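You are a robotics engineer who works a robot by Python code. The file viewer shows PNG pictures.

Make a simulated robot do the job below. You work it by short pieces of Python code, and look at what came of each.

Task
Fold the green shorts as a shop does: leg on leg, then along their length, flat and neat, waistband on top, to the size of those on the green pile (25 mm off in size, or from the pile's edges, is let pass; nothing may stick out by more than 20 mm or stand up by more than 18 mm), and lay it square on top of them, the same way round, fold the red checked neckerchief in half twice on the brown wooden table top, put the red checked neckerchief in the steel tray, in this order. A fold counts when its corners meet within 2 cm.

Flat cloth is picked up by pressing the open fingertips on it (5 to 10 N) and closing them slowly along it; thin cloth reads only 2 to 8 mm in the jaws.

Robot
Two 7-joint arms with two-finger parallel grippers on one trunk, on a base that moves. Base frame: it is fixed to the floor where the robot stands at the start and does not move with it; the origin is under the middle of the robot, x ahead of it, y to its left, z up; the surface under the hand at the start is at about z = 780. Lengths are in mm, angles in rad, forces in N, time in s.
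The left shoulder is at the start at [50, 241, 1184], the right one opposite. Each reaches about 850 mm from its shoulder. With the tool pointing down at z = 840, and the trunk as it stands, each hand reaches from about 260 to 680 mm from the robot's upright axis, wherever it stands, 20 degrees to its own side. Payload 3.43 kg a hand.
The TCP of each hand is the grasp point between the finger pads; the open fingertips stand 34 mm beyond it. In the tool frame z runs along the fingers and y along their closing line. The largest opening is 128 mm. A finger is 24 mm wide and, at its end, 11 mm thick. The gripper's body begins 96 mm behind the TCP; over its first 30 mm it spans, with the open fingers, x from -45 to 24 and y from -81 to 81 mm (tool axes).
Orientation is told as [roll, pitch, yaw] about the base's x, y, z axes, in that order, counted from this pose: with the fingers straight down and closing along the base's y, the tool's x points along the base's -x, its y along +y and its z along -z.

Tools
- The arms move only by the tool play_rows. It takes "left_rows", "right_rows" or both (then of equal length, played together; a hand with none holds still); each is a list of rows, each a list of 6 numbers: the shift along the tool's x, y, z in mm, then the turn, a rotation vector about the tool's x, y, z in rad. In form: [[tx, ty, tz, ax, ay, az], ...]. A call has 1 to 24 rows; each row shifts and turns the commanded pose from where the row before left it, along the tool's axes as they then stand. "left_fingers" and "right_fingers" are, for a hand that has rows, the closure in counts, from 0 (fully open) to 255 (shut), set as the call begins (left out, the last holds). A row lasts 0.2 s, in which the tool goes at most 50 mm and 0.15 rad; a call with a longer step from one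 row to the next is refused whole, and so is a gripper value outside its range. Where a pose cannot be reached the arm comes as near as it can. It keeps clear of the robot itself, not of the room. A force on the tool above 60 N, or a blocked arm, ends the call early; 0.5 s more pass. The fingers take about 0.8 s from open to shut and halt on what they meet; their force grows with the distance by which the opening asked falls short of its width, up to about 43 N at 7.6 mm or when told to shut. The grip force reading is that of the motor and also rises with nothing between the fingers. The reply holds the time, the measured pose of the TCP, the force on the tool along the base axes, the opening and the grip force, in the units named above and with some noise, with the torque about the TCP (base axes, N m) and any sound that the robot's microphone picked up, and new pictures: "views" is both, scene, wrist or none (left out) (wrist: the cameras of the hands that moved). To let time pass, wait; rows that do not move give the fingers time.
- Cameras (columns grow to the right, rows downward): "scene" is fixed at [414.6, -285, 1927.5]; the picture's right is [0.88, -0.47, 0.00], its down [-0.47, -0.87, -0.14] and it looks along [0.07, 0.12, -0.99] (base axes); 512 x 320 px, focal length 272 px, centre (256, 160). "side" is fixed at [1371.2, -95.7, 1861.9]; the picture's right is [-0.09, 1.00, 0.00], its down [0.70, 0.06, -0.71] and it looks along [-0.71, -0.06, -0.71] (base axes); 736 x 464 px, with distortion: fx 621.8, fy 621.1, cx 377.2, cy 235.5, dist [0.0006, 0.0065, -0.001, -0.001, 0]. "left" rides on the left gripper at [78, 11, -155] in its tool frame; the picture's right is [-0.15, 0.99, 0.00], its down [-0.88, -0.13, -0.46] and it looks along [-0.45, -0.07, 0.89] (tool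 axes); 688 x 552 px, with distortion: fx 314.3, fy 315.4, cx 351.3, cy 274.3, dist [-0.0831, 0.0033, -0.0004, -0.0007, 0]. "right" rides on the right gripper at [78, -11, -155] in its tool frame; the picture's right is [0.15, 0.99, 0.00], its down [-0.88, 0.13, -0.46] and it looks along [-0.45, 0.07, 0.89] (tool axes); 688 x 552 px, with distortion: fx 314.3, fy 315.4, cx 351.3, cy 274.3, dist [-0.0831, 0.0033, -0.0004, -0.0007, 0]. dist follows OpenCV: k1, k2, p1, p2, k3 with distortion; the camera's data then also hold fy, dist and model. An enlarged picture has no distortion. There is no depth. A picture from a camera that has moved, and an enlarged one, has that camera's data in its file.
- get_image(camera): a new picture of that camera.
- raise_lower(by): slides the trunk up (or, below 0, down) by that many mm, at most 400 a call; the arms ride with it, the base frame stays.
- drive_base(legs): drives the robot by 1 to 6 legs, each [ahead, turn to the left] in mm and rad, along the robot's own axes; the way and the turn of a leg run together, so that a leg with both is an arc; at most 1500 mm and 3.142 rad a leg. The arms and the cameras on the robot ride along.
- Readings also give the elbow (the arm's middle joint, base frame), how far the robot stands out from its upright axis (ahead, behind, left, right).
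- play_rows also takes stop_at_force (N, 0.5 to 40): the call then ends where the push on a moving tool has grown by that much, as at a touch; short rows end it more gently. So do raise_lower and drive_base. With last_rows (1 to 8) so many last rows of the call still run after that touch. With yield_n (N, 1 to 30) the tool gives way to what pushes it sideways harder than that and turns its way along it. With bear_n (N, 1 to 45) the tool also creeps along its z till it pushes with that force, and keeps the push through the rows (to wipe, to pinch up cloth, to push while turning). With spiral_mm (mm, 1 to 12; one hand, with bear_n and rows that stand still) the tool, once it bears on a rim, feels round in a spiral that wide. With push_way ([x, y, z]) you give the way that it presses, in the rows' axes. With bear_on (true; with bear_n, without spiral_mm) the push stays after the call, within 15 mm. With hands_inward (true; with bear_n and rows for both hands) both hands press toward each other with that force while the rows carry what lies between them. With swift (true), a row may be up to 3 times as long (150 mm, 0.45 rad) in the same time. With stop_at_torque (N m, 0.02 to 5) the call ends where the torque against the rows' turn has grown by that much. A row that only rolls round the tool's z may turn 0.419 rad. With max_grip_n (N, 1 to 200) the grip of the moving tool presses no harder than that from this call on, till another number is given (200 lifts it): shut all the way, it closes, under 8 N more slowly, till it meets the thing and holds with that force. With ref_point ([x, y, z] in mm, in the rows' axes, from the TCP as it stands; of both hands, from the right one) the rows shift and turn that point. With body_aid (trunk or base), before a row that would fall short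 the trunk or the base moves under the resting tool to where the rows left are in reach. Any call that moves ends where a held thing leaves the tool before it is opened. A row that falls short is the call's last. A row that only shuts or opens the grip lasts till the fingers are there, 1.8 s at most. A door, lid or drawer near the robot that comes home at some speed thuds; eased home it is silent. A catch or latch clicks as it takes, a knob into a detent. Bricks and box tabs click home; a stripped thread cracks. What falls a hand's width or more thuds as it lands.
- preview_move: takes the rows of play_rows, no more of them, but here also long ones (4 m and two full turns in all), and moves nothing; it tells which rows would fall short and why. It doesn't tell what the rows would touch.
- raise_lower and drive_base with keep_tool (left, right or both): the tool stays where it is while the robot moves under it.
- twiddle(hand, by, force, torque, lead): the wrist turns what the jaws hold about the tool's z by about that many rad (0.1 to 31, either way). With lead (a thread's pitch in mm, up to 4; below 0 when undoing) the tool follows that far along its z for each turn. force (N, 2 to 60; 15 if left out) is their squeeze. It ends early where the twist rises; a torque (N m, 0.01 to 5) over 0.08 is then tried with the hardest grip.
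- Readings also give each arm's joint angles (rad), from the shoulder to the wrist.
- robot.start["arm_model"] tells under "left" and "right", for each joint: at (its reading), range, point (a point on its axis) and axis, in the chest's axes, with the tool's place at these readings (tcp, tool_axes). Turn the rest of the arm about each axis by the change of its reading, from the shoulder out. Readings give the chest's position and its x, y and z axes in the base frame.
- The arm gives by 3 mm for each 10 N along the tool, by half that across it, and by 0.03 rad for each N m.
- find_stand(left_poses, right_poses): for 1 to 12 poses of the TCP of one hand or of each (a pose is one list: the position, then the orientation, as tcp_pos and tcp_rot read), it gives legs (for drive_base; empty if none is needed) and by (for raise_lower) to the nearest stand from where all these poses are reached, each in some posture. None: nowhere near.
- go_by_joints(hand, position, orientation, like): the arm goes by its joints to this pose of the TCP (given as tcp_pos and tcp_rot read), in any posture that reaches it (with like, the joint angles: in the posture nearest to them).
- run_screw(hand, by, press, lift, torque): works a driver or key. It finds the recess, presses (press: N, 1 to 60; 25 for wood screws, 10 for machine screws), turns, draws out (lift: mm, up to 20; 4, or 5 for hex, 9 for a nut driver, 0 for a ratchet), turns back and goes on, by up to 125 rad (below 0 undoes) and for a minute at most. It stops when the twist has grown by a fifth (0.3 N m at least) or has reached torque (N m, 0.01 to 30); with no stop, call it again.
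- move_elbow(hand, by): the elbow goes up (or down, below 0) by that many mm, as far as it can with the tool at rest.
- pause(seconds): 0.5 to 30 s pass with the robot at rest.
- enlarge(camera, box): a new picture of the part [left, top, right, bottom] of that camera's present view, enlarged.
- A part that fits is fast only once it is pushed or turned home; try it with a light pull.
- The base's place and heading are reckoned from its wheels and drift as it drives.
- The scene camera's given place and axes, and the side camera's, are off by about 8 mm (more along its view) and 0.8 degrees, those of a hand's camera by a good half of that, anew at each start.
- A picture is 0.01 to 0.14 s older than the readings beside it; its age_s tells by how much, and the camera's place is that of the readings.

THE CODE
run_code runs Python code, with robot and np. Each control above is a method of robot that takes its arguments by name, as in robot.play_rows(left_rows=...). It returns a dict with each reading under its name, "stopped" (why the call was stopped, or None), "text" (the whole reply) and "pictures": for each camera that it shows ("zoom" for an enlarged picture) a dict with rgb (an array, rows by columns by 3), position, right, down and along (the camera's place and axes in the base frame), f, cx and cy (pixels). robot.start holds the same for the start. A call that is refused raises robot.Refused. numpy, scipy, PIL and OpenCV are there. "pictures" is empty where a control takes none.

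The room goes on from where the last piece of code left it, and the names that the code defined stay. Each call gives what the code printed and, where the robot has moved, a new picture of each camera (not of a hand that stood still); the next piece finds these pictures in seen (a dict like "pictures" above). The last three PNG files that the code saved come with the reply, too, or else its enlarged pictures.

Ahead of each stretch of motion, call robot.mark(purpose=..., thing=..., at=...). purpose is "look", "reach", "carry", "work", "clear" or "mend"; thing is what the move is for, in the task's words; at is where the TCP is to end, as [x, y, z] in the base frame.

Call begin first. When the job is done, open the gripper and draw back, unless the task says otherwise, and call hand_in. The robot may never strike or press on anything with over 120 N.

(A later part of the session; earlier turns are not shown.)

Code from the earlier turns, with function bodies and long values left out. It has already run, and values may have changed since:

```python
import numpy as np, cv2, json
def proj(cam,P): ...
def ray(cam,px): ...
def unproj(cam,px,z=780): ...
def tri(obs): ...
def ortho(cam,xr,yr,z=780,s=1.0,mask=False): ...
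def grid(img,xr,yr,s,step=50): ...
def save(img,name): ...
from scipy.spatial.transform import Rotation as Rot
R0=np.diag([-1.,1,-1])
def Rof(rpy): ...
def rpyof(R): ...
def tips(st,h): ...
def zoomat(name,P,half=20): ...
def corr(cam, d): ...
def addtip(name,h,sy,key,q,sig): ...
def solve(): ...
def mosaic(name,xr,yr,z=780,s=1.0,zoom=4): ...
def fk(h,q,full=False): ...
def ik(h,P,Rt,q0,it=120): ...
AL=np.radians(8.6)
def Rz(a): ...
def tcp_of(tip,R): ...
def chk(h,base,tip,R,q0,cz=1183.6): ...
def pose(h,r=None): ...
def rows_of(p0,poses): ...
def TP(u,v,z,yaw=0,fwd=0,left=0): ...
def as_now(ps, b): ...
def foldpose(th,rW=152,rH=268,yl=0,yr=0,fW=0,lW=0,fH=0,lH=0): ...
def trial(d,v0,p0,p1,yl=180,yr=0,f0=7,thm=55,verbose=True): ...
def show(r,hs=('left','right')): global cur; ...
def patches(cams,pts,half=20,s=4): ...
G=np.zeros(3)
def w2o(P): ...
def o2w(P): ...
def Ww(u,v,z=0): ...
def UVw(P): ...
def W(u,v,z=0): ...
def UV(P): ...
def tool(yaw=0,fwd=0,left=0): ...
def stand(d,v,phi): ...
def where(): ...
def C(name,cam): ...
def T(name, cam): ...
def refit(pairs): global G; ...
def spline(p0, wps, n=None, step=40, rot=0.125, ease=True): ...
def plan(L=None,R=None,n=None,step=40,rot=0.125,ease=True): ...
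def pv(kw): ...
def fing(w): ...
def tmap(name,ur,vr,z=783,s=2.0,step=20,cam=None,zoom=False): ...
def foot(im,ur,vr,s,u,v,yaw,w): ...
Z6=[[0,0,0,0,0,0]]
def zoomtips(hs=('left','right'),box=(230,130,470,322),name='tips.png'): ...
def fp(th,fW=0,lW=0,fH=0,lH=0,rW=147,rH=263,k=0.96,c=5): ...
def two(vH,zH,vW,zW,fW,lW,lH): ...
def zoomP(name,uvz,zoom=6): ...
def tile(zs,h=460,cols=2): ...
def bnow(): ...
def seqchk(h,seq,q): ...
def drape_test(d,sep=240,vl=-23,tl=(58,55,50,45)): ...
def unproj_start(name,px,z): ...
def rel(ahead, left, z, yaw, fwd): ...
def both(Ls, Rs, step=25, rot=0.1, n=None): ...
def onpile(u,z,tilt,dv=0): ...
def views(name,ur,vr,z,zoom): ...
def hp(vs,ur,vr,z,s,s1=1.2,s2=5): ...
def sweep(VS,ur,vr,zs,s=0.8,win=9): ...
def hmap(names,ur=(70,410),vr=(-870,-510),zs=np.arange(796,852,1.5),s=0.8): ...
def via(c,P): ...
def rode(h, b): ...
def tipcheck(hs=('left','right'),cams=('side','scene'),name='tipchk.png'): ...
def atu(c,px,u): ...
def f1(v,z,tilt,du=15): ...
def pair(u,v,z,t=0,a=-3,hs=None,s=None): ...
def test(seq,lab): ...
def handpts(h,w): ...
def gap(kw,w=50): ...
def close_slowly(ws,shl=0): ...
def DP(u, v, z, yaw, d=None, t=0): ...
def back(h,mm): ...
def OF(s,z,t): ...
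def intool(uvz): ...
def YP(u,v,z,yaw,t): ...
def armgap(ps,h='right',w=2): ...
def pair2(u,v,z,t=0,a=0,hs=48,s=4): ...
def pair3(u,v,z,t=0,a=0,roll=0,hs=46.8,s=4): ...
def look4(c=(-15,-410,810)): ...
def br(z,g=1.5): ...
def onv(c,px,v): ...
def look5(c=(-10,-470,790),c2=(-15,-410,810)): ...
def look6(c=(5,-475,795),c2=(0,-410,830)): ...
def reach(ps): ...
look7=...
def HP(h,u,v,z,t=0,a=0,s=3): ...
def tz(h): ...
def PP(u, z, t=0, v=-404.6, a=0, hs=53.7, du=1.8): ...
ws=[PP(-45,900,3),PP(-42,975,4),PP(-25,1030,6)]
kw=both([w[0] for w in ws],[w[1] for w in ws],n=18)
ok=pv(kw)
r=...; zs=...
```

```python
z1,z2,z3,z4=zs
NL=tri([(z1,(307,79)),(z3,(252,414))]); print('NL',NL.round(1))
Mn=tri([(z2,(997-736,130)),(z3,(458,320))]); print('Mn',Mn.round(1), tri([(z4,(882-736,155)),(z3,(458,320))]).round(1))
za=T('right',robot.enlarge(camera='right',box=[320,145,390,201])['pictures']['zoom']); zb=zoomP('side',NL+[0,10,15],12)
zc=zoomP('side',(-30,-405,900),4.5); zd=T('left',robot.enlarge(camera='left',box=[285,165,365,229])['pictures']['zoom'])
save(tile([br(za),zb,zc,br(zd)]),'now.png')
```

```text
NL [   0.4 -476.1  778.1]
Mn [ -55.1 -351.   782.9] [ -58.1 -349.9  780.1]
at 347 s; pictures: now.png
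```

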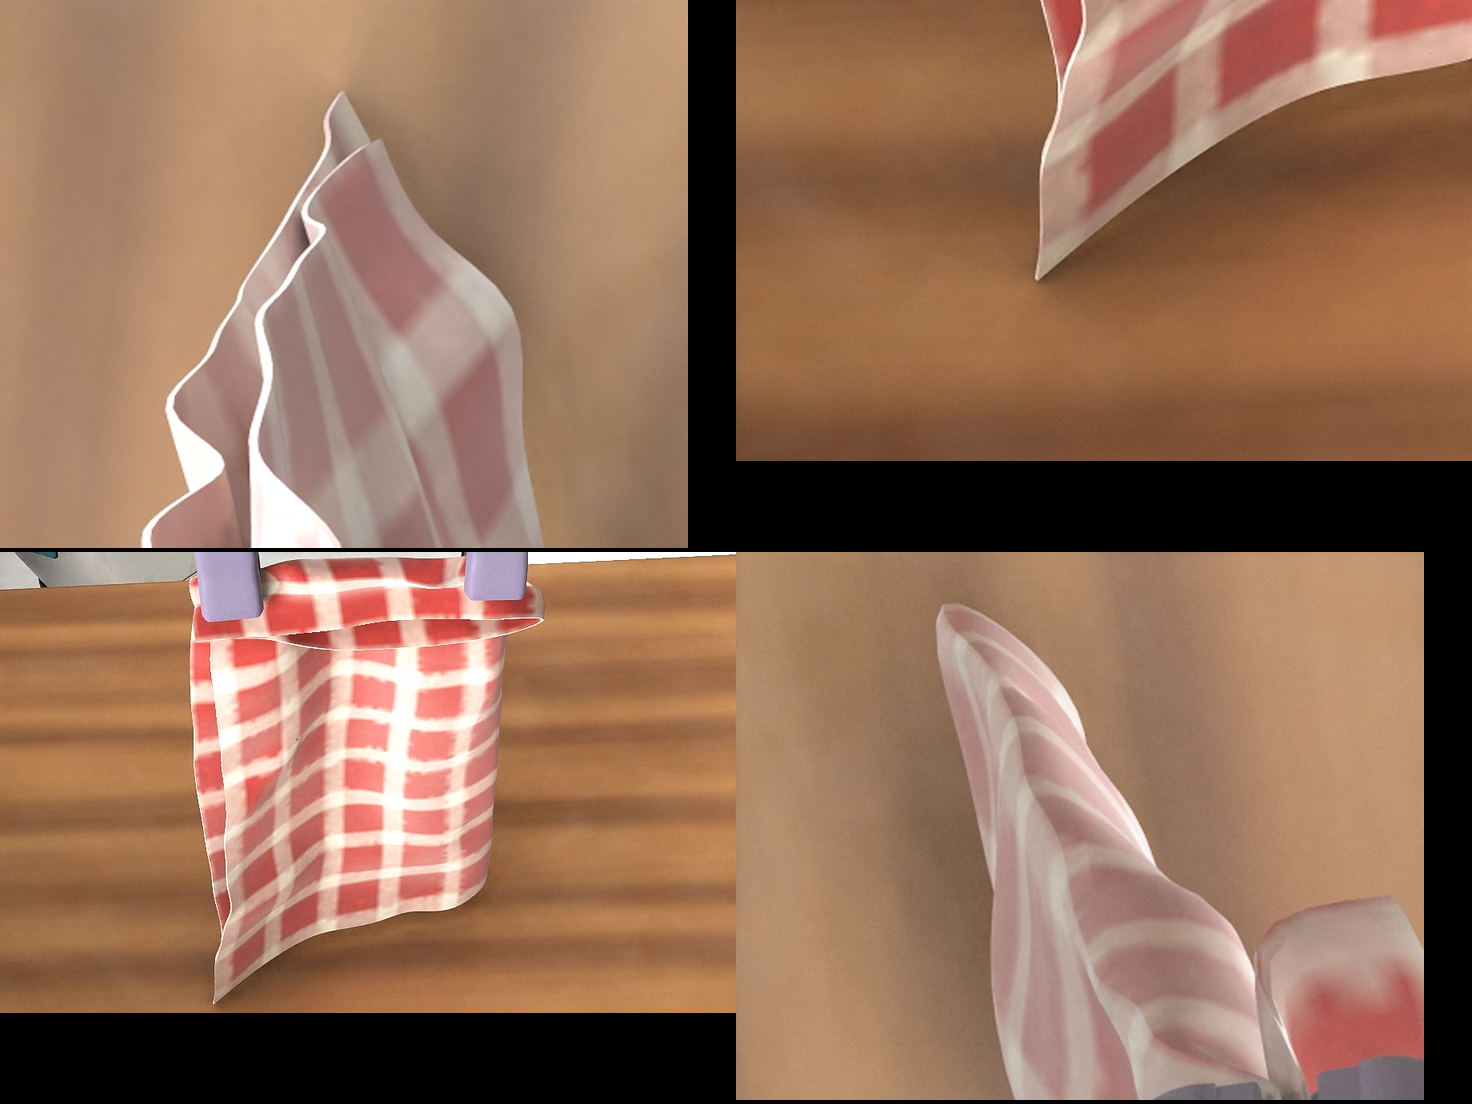

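```python
ws=[PP(-10,1040,12,a=-2),PP(35,1039,26,a=-8)]
kw=both([w[0] for w in ws],[w[1] for w in ws],n=9); ok=pv(kw); print(gap(kw,3))
print(reach(PP(-60,1005,20)),reach(PP(-130,930,12)),reach(PP(-190,880,8)),reach(PP(-230,850,5)))
if ok:
    robot.mark(purpose='work',thing='red checked neckerchief',at=[float(x) for x in ws[-1][1][0]])
    r=robot.play_rows(**kw); show(r)
    zs=look7((35,-405,890),zm=3.6,box=[290,110,520,294])
```

```text
preview 9 rows 8.0 0.051 every row is in reach
[29. 29. 29. 29. 29. 29. 29. 29. 29.]
['ok', 'ok'] ['ok', 'ok'] ['ok', 'ok'] ['ok', 'ok']
t 349.2 stopped None base [199.0, -501.5, 0.837] chest z 1184.3
  left tip uvz [  41.  -352.1 1039.1] zaxis [ 0.42 -0.12 -0.9 ] F [-3.1 -0.2  0.2] w 3.2 g 9.9 q [ 1.51 -0.04 -1.08  1.03 -1.9   1.5   1.7 ]
  right tip uvz [  29.8 -458.2 1039.3] zaxis [ 0.44 -0.02 -0.9 ] F [ 0.3 -0.6 -1.3] w 3.2 g 10.5 q [ 2.03  0.51 -1.83  1.79 -1.61  1.64 -2.65]
at 349 s; pictures: scene, right, left, side, now.png
```

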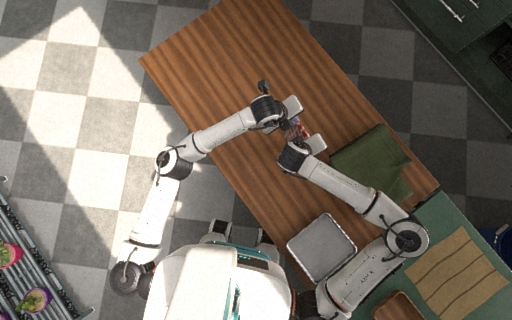

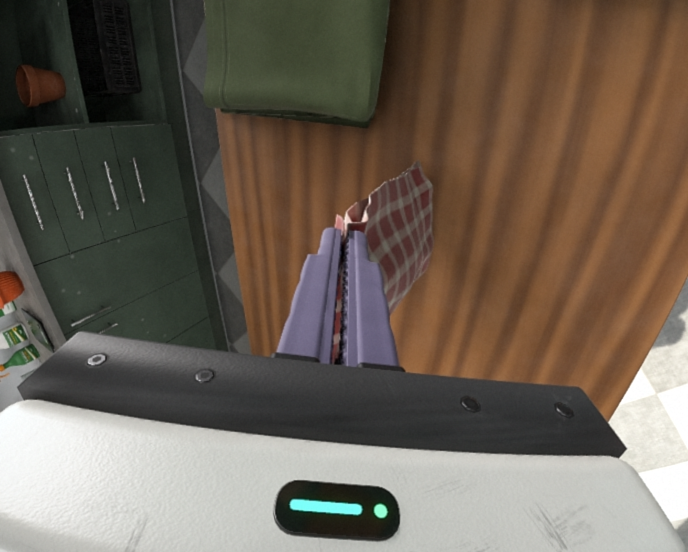

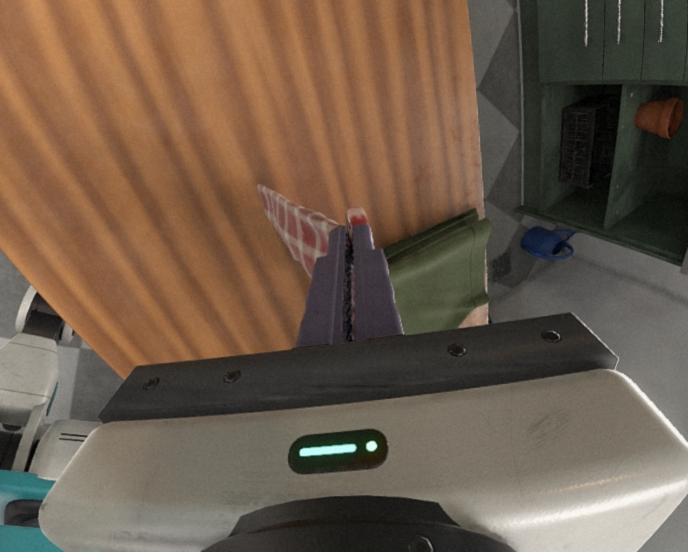

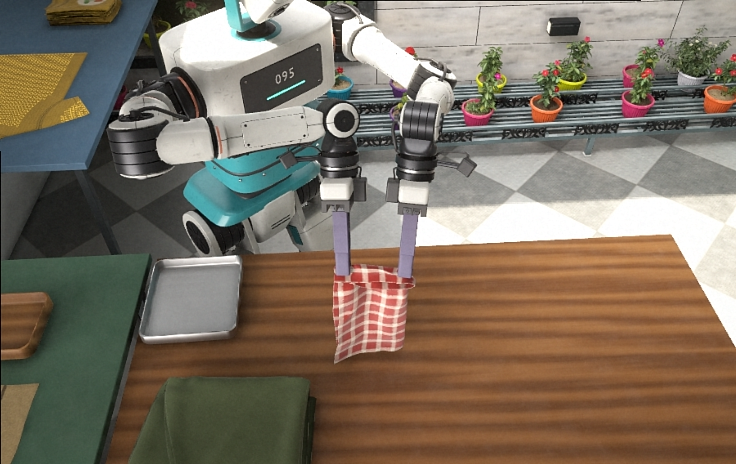

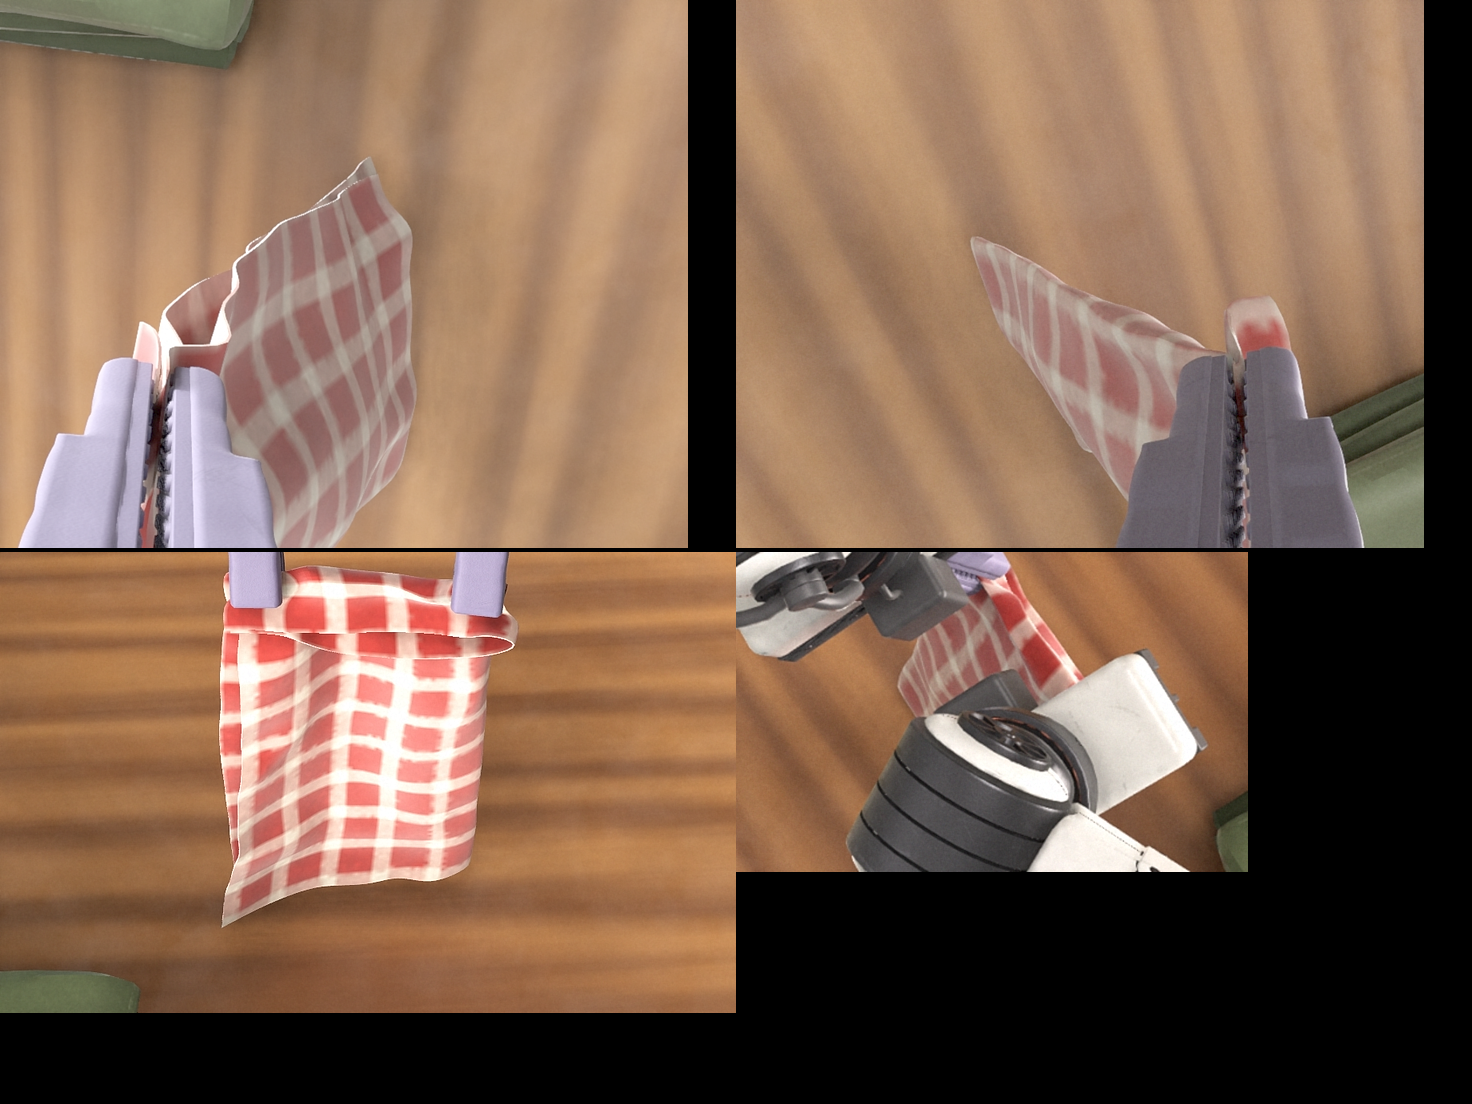

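```python
z1,z2,z3,z4=zs
NL=tri([(z1,(370,157)),(z3,(222,375))]); print('NL',NL.round(1))
Mn=tri([(z2,(975-736,238)),(z3,(468,320))]); print('Mn',Mn.round(1))
ws=[PP(5,1027,26,a=-7),PP(-25,1012,25,a=-5),PP(-55,994,23,a=-3)]
kw=both([w[0] for w in ws],[w[1] for w in ws],n=12); ok=pv(kw); print(gap(kw,3))
if ok:
    robot.mark(purpose='work',thing='red checked neckerchief',at=[float(x) for x in PP(-190,870,8)[1][0]])
    r=robot.play_rows(**kw); show(r)
    zs=look7((-10,-405,850),zm=4,box=[260,110,490,294])
```

```text
NL [  54.4 -488.9  793.8]
Mn [  26.5 -350.7  794.1]
preview 12 rows 10.8 0.013 every row is in reach
[29. 29. 29. 29. 29. 29. 29. 29. 29. 29. 29. 29.]
t 352.6 stopped None base [199.0, -501.5, 0.837] chest z 1184.4
  left tip uvz [ -54.7 -350.4  993.2] zaxis [ 0.39 -0.09 -0.92] F [-0.1 -1.4  2. ] w 3.2 g 10.8 q [ 1.34  0.22 -1.09  1.57 -1.95  1.61  2.01]
  right tip uvz [ -56.3 -458.4  993.5] zaxis [ 0.4   0.02 -0.92] F [ 2.8 -0.5 -0.6] w 3.2 g 10.3 q [ 1.97  0.44 -1.8   1.99 -1.61  1.6  -2.46]
at 353 s; pictures: scene, right, left, side, now.png
```

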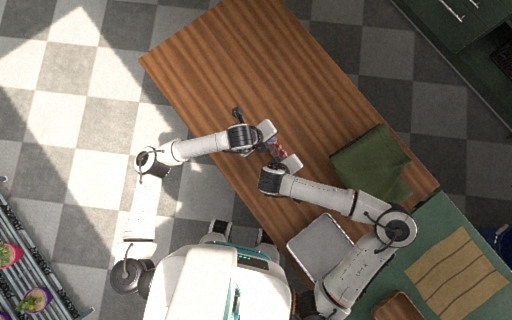

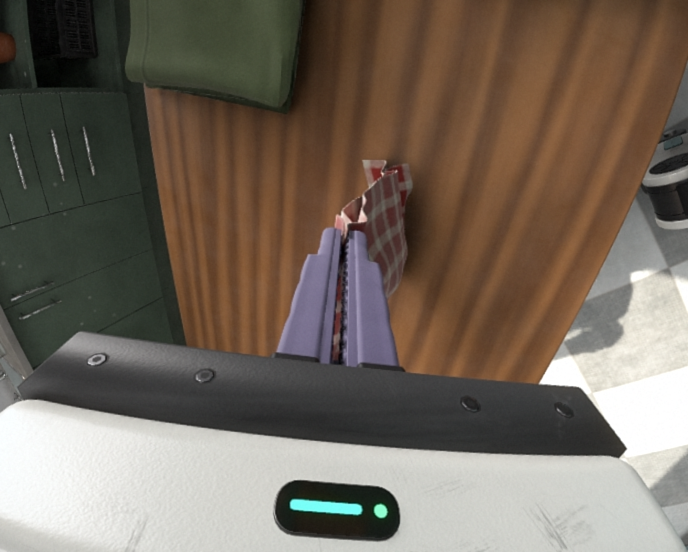

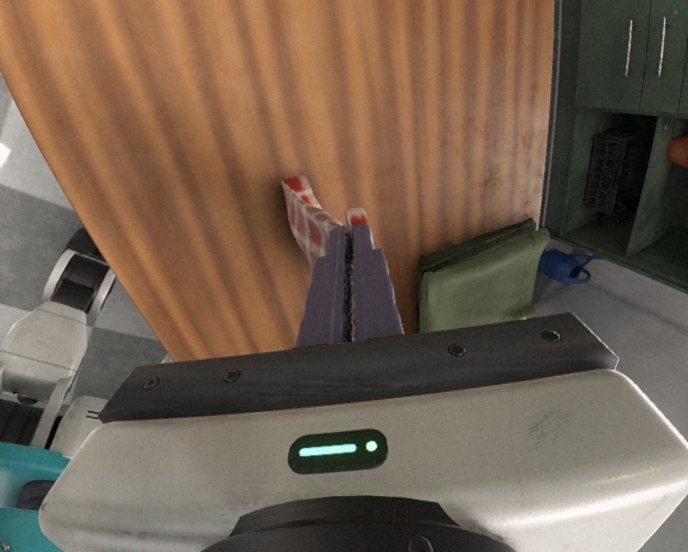

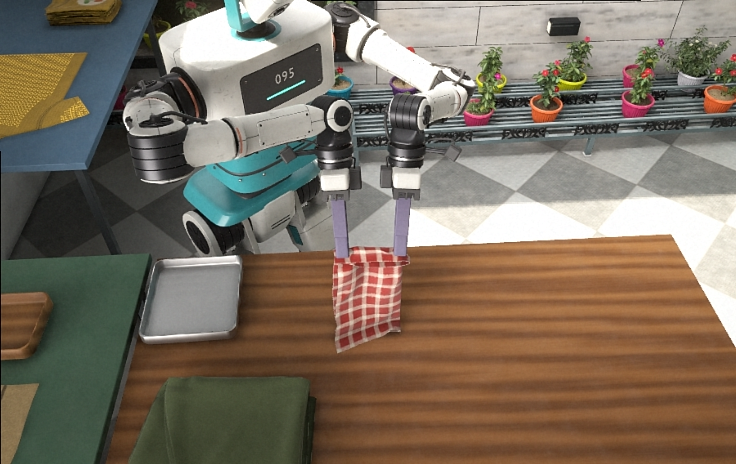

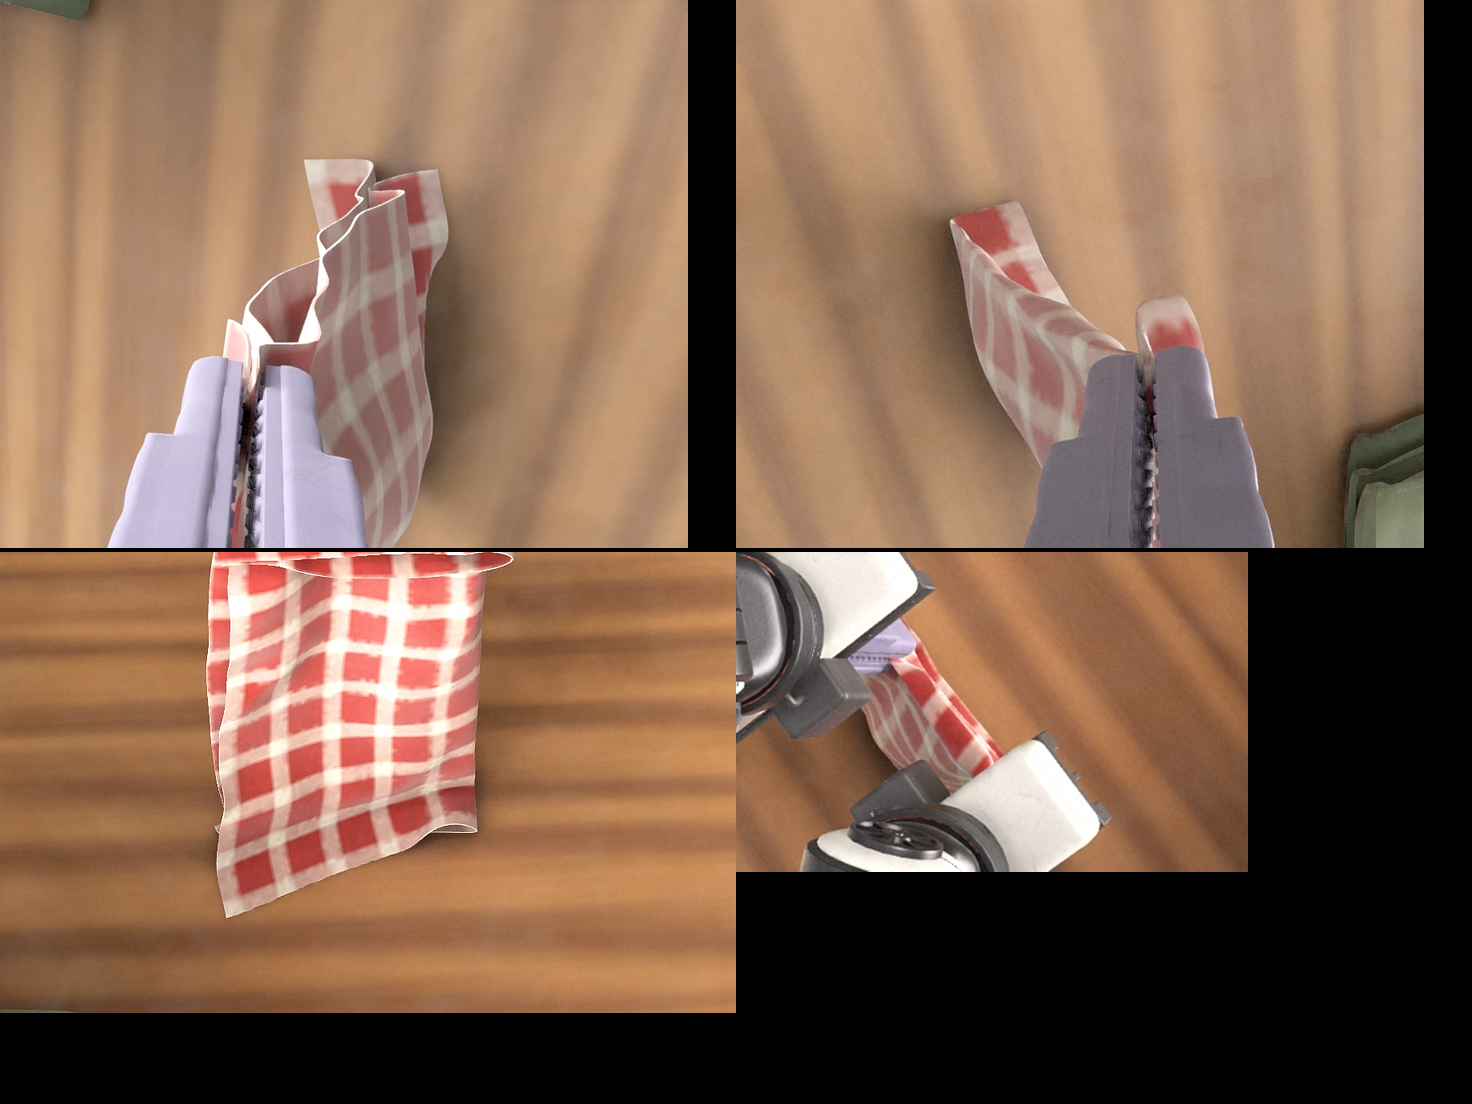

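```python
z1,z2,z3,z4=zs
print('NL',tri([(z1,(304,160)),(z3,(227,365))]).round(1),'NR',unproj(z1,(437,170),781).round(1),tri([(z1,(437,170)),(z3,(216,276))]).round(1),'Mn',tri([(z2,(1017-736,202)),(z3,(477,279))]).round(1))
za=T('right',robot.enlarge(camera='right',box=[335,140,435,220])['pictures']['zoom']); zb=zoomP('side',(0,-470,790),10)
zc=T('right',robot.enlarge(camera='right',box=[335,200,460,300])['pictures']['zoom']); zd=zoomP('side',(-25,-370,790),10)
save(tile([br(za),zb,br(zc),zd]),'now.png')
```

```text
NL [  18.6 -480.3  780.4] NR [ -39.8 -483.9  781. ] [ -39.2 -485.2  779.5] Mn [ -24.5 -347.5  784.2]
at 353 s; pictures: now.png
```

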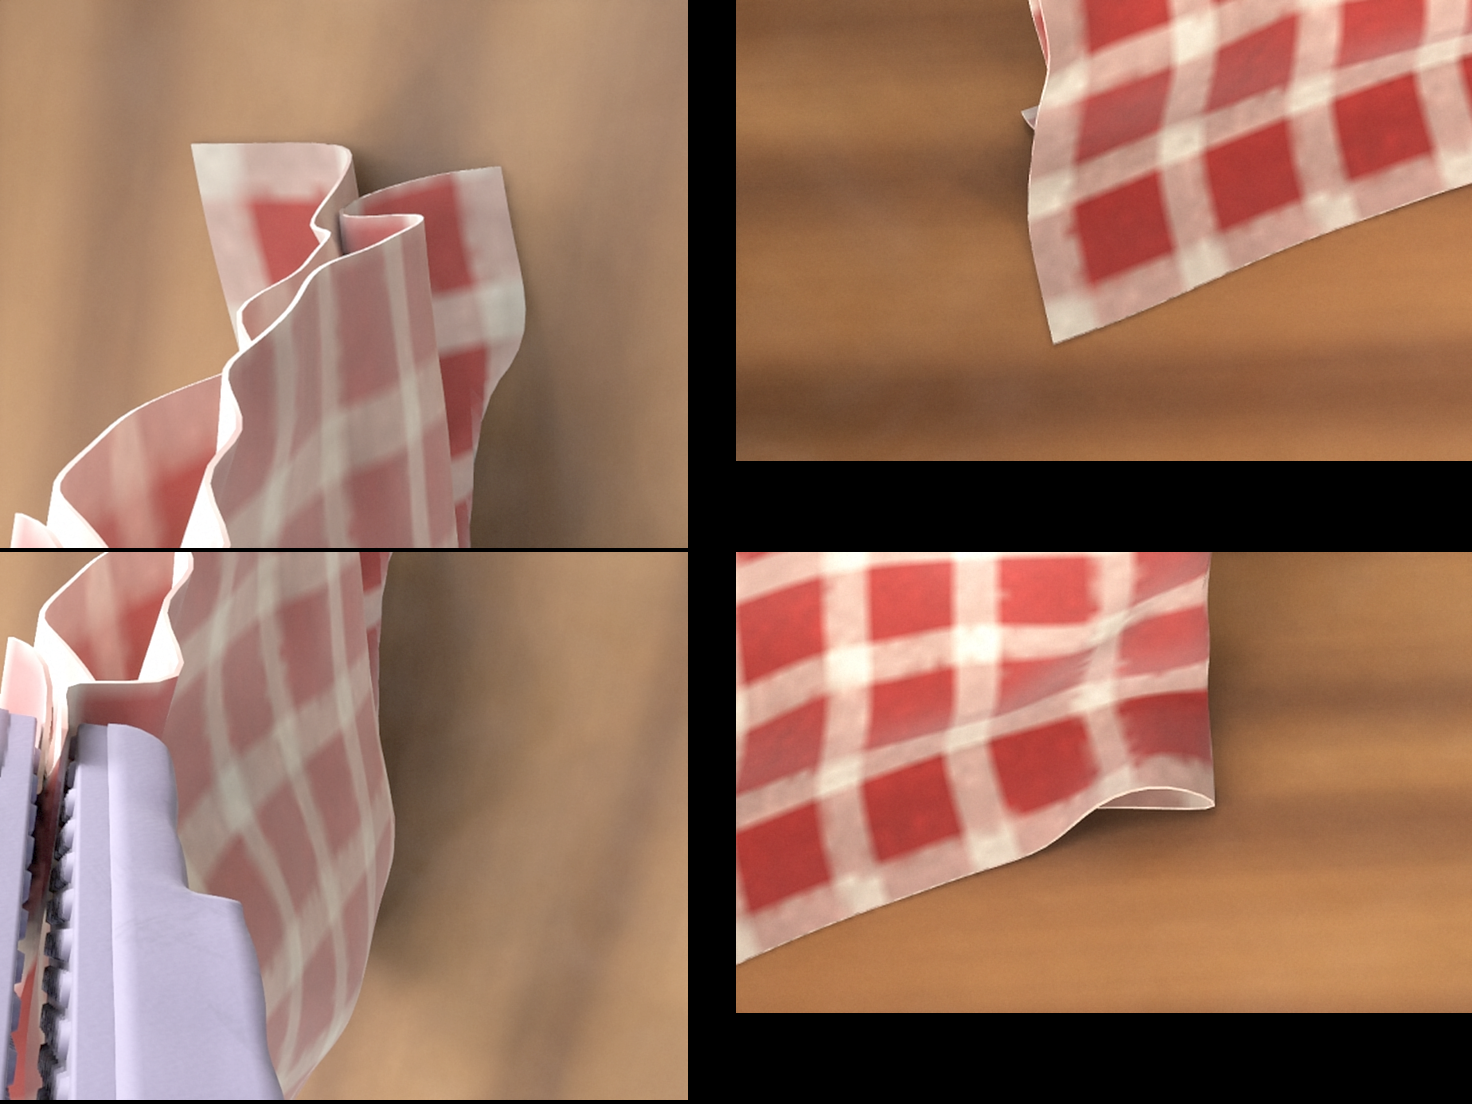

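```python
def PQ(u,z,t=0,v=-404.6,a=0,roll=0,hs=53.7,du=1.8,s=3):
    # as PP, rolled as one body (roll>0: the left hand lower)
    A=Rz(np.radians(a))@Rot.from_euler('x',-np.radians(roll)).as_matrix(); out=[]
    for sg in(1,-1):
        p=np.array([u,v,z])+A@np.array([-sg*du,sg*hs,0])
        R=Rz(AL+G[2])@A@Rot.from_euler('y',-np.radians(t)).as_matrix()@Rot.from_euler('x',-sg*np.radians(s)).as_matrix()@Rz(np.radians(-90*sg))@R0
        out.append((tcp_of(W(*p),R),R))
    return out
ws=[PQ(-62,1007,23,a=-3,roll=8),PQ(-80,1016,22,a=-3,roll=14)]
kw=both([w[0] for w in ws],[w[1] for w in ws],n=8); ok=pv(kw); print(gap(kw,3))
if ok:
    robot.mark(purpose='mend',thing='red checked neckerchief',at=[float(x) for x in ws[-1][1][0]])
    r=robot.play_rows(**kw); show(r)
    zs=look7((-50,-415,850),zm=4,box=[280,130,480,290])
```

```text
preview 8 rows 6.5 0.042 every row is in reach
[30. 30. 30. 29. 29. 29. 29. 29.]
t 355.2 stopped None base [199.0, -501.5, 0.837] chest z 1184.4
  left tip uvz [ -78.3 -352.8 1003.3] zaxis [ 0.36 -0.29 -0.89] F [-0.2 -2.7  0.3] w 3.2 g 10.4 q [ 1.27  0.3  -0.96  1.57 -1.77  1.6   1.98]
  right tip uvz [ -81.  -457.3 1029.2] zaxis [ 0.35 -0.19 -0.91] F [ 1.8 -2.3 -2.1] w 3.2 g 10.5 q [ 2.02  0.26 -1.77  1.74 -1.37  1.78 -2.61]
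at 355 s; pictures: scene, right, left, side, now.png
```

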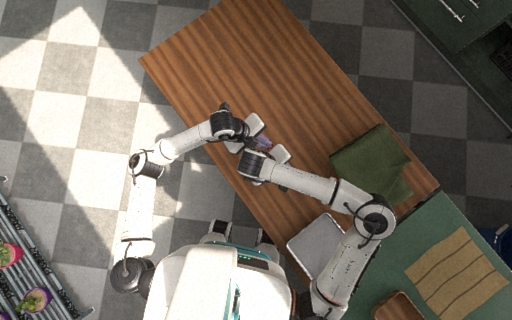

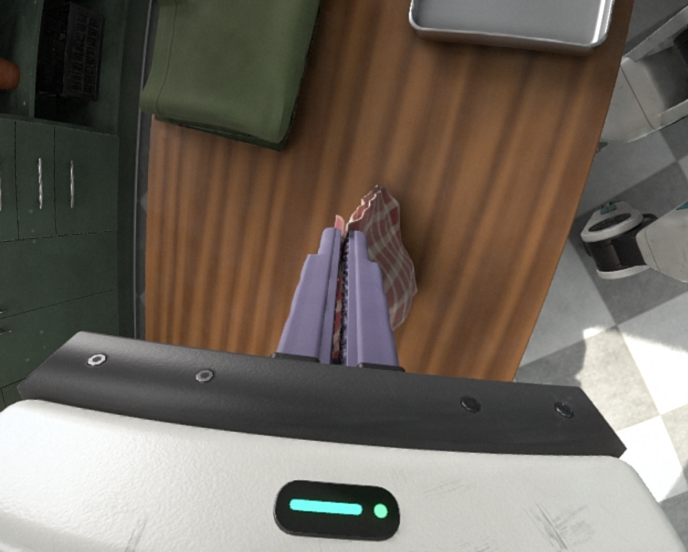

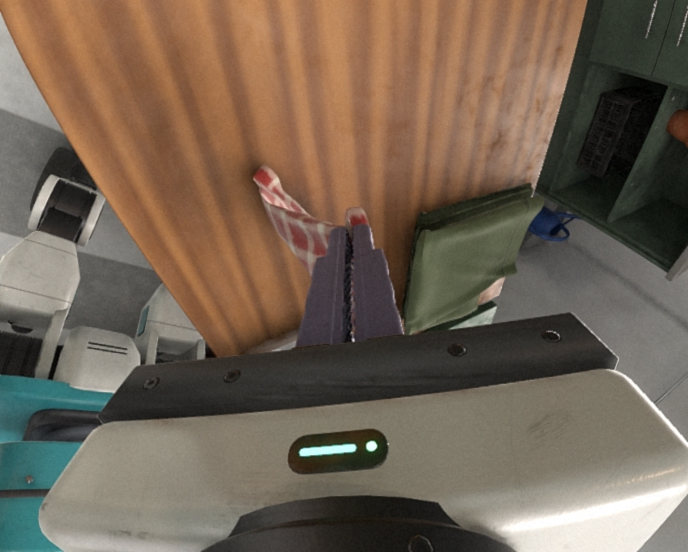

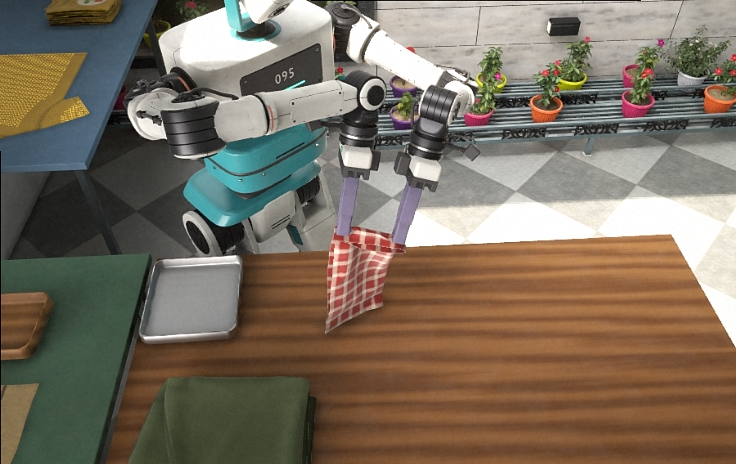

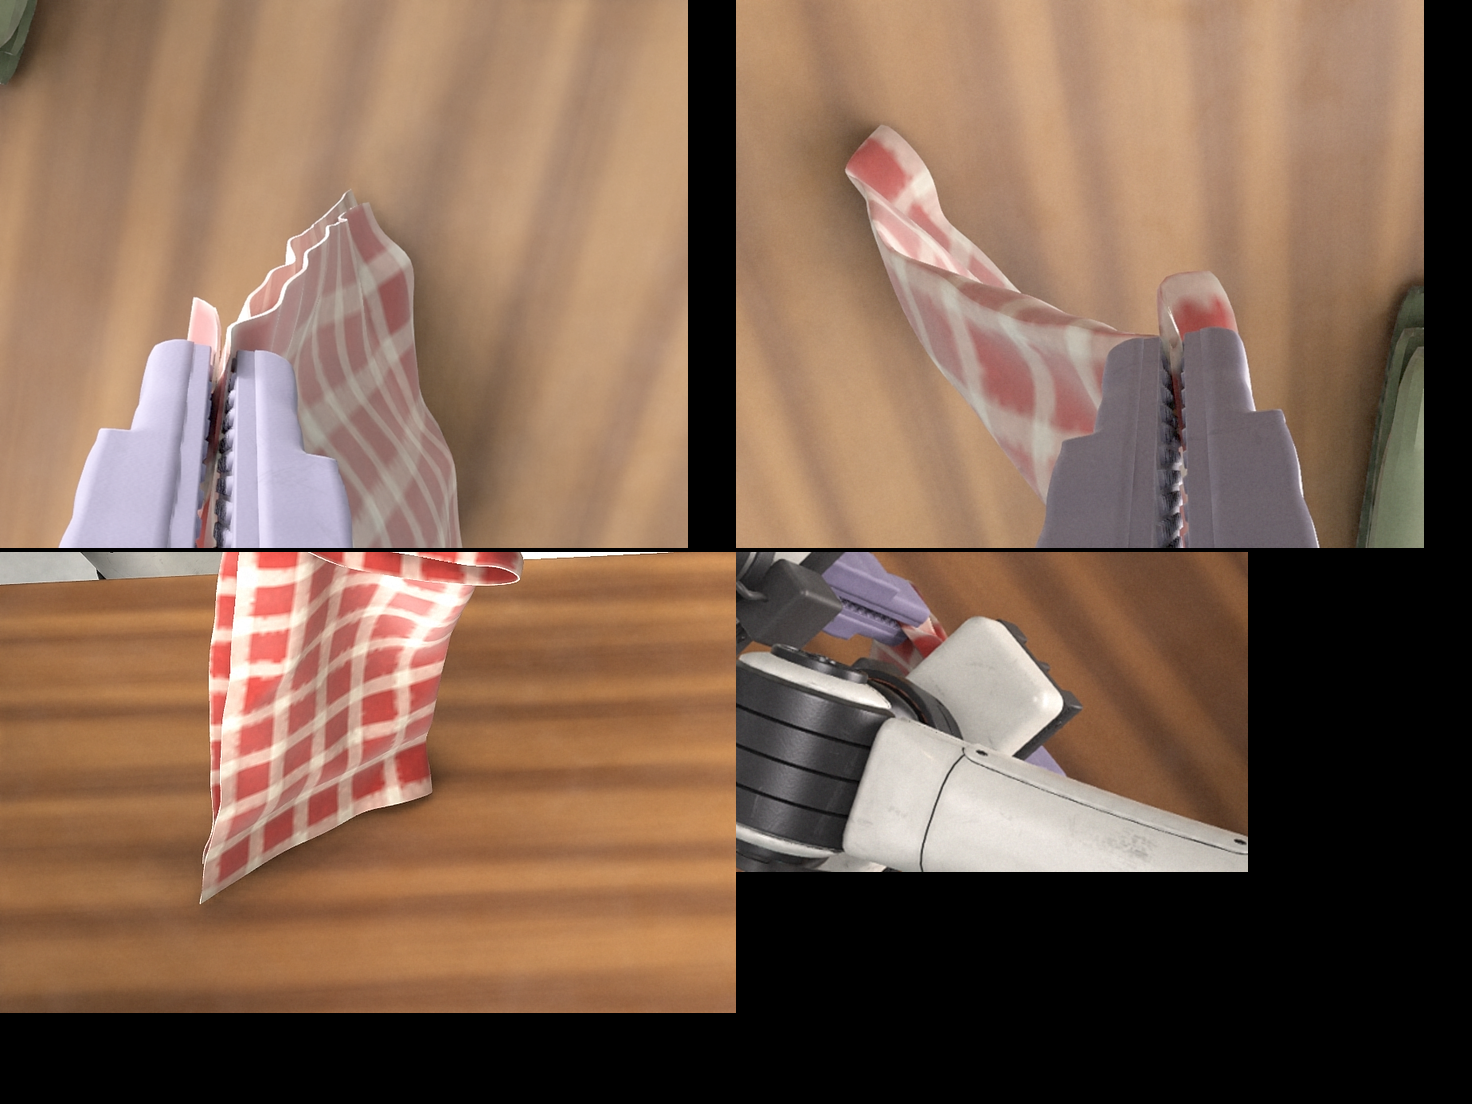

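```python
z1,z2,z3,z4=zs
print('NL',tri([(z1,(349,190)),(z3,(200,352))]).round(1),'Mn',tri([(z2,(884-736,125)),(z3,(431,241))]).round(1),'heel',tri([(z2,(847-736,172)),(z3,(426,190))]).round(1))
za=T('right',robot.enlarge(camera='right',box=[345,170,425,234])['pictures']['zoom']); zb=zoomP('side',(-40,-480,810),10)
zc=zoomP('side',(-80,-420,910),3.3); zd=T('left',robot.enlarge(camera='left',box=[240,155,360,251])['pictures']['zoom'])
save(tile([br(za),zb,zc,br(zd)]),'now.png')
```

```text
NL [ -34.1 -506.8  776.5] Mn [ -97.7 -379.6  781.1] heel [-116.2 -381.8  803.7]
at 356 s; pictures: now.png
```

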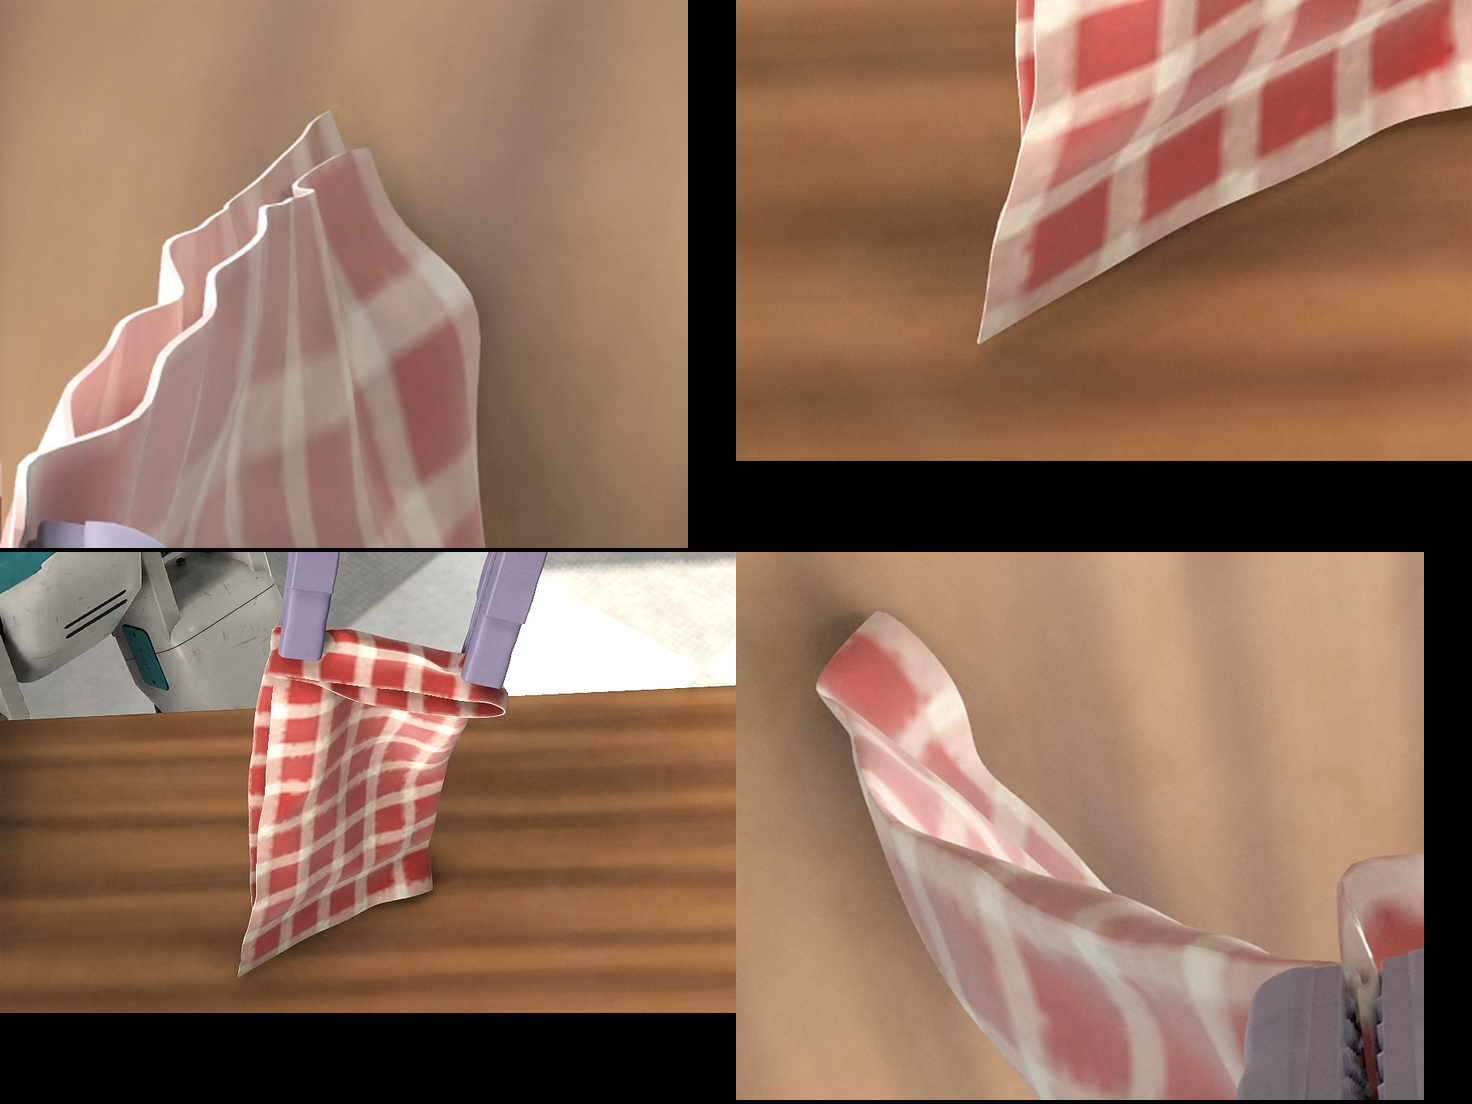

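```python
import time
def sim(rows,kink,lb,drag,gap0,mu=0.22,L=250.,n=25,tau=0.07,Tend=None):
    # vectorised over cases; rows: (cases,k,2) steps per 0.2 s
    m=len(kink); ds=L/n; g=9810.; dt=2e-4
    th0=np.zeros((m,n-1)); th0[:,n-4]=-np.radians(kink)*0.6; th0[:,n-3]=-np.radians(kink)*0.4
    X=np.zeros((m,n+1,2)); X[:,:,1]=-ds*np.arange(n+1); V=np.zeros_like(X)
    B=(lb**3*g)[:,None]; ks=4e6/ds*1.0
    def step(X,V,top,damp,floor):
        d=X[:,1:]-X[:,:-1]; l=np.linalg.norm(d,axis=2); t=d/l[...,None]; nn=np.stack([-t[...,1],t[...,0]],-1)
        dv=V[:,1:]-V[:,:-1]
        f=(ks*ds*(l-ds)+ds*600*(dv*t).sum(2))[...,None]*t
        a=np.arctan2(t[...,0],-t[...,1]); da=(np.diff(a,axis=1)+np.pi)%(2*np.pi)-np.pi
        om=(dv*nn).sum(2)/l
        M=B/ds*((da-th0)+0.01*np.diff(om,axis=1)); Mz=np.pad(M,((0,0),(1,1)))
        f+=((Mz[:,:-1]-Mz[:,1:])/l)[...,None]*nn
        F=np.zeros_like(X); F[:,:-1]+=f; F[:,1:]-=f
        A=F/ds; A[...,1]-=g
        nv=np.concatenate([nn,nn[:,-1:]],1); vn=(V*nv).sum(2)
        A-=(drag[:,None]*np.abs(vn)*vn)[...,None]*nv+damp*V
        V=V+dt*A; Xn=X+dt*V
        if floor is not None:
            pen=np.maximum(floor[:,None]-Xn[...,1],0); Xn[...,1]+=pen
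            dx=Xn[...,0]-X[...,0]; Xn[...,0]-=np.sign(dx)*np.minimum(np.abs(dx),mu*pen)
        Xn[:,0]=top; return Xn,(Xn-X)/dt
    top=np.zeros((m,2))
    for i in range(4000): X,V=step(X,V,top,14.,None)
    floor=X[:,-1,1]-gap0; curl=np.degrees(np.arctan2(X[:,-4,0]-X[:,-1,0],X[:,-4,1]-X[:,-1,1]))
    P=np.concatenate([np.zeros((m,1,2)),np.cumsum(rows,1)],1); k=rows.shape[1]; y=top.copy()
    for i in range(int((k*0.2+0.6)/dt)):
        s=min(i*dt/0.2,k-1e-9); j=int(s); aim=P[:,j]+(s-j)*(P[:,j+1]-P[:,j])
        y+=dt/tau*(aim-y); top=top+dt/tau*(y-top)
        X,V=step(X,V,top,0.6,floor)
    return X,floor,curl
profs={'slow':[(-10,-5)]*8,
 'n1':[(-49,0),(-42,-26),(-34,-28),(-22,-22),(-14,-14),(-8,-8),(0,0),(0,0)],
 'n2':[(-48,-10),(-38,-32),(-32,-30),(-22,-22),(-14,-14),(-8,-8),(0,0),(0,0)],
 's1':[(-75,-10),(-65,-50),(-35,-35),(-18,-20),(-8,-10),(0,0),(0,0),(0,0)],
 's2':[(-80,-30),(-60,-50),(-32,-32),(-16,-18),(-8,-10),(0,0),(0,0),(0,0)],
 's3':[(-40,0),(-90,-40),(-50,-50),(-22,-25),(-8,-10),(0,0),(0,0),(0,0)],
 's4':[(-110,-45),(-55,-50),(-25,-28),(-10,-12),(0,0),(0,0),(0,0),(0,0)]}
cases=[(p,k,lb,dr,g0) for p in profs for k in(35,50,65,80) for lb in(14.,22.) for dr in(0.,0.008) for g0 in(4.,14.)]
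t0=time.time()
X,fl,curl=sim(np.array([profs[c[0]] for c in cases],float),*[np.array([c[i] for c in cases],float) for i in(1,2,3,4)])
print(time.time()-t0)
good=(X[:,-1,0]-X[:,-4,0]>20)
print('curl',curl[:32:4].round())
for i,p in enumerate(profs):
    s=slice(32*i,32*i+32); print(p,' '.join(''.join('x' if b else '.' for b in good[s][j:j+4]) for j in range(0,32,4)),'tip',np.median(X[s,-1,0]).round(),'hand',X[s,0][0].round())
```

```text
18.936769008636475
curl [ 6. 13.  9. 19. 11. 24. 14. 30.]
slow x.x. x.x. .... .... .... .... .... .... tip -92.0 hand [-80. -40.]
n1 xxxx xxxx xxxx x.x. xxxx x... x.xx .... tip -80.0 hand [-169.  -98.]
n2 xxxx xxxx xxxx xxxx xxxx .x.. xxxx .... tip -49.0 hand [-162. -116.]
s1 xxxx xxxx xxxx xxxx xxxx xxxx xxxx xxx. tip -92.0 hand [-201. -125.]
s2 xxxx xxxx xx.x xxxx xx.x .x.x .x.x .x.. tip -81.0 hand [-196. -140.]
s3 xxxx xxxx xxxx xxxx xxxx x... xxxx .... tip -118.0 hand [-210. -125.]
s4 xxxx xxxx xxxx xxxx xx.x xx.x xx.x .x.x tip -101.0 hand [-200. -135.]
at 356 s; pictures: none, as the robot has not moved
```

```python
VN=-393
ws=[PQ(-70,1038,22,a=-3,roll=5),PQ(-10,1045,25,v=-399,a=-5),PQ(72,1040,30,v=VN,a=-8)]
kw=both([w[0] for w in ws],[w[1] for w in ws],n=14); ok=pv(kw); print(gap(kw,3))
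if ok:
    robot.mark(purpose='mend',thing='red checked neckerchief',at=[float(x) for x in ws[-1][1][0]])
    r=robot.play_rows(**kw); show(r)
    zs=look7((70,-395,890),zm=3.6,box=[290,110,520,294])
```

```text
preview 14 rows 18.0 0.056 every row is in reach
[29. 29. 29. 29. 29. 29. 29. 29. 29. 29. 29. 29. 29. 29.]
t 359.1 stopped None base [199.0, -501.5, 0.837] chest z 1182.9
  left tip uvz [  77.7 -340.6 1039.6] zaxis [ 0.48 -0.14 -0.87] F [-3.2 -0.7  0.7] w 3.2 g 10.3 q [ 1.52 -0.1  -1.06  0.85 -1.91  1.4   1.58]
  right tip uvz [  67.3 -446.6 1040.7] zaxis [ 0.5  -0.03 -0.86] F [-0.2 -0.5  0. ] w 3.2 g 10.1 q [ 2.02  0.48 -1.87  1.69 -1.68  1.62 -2.73]
at 359 s; pictures: scene, right, left, side, now.png
```

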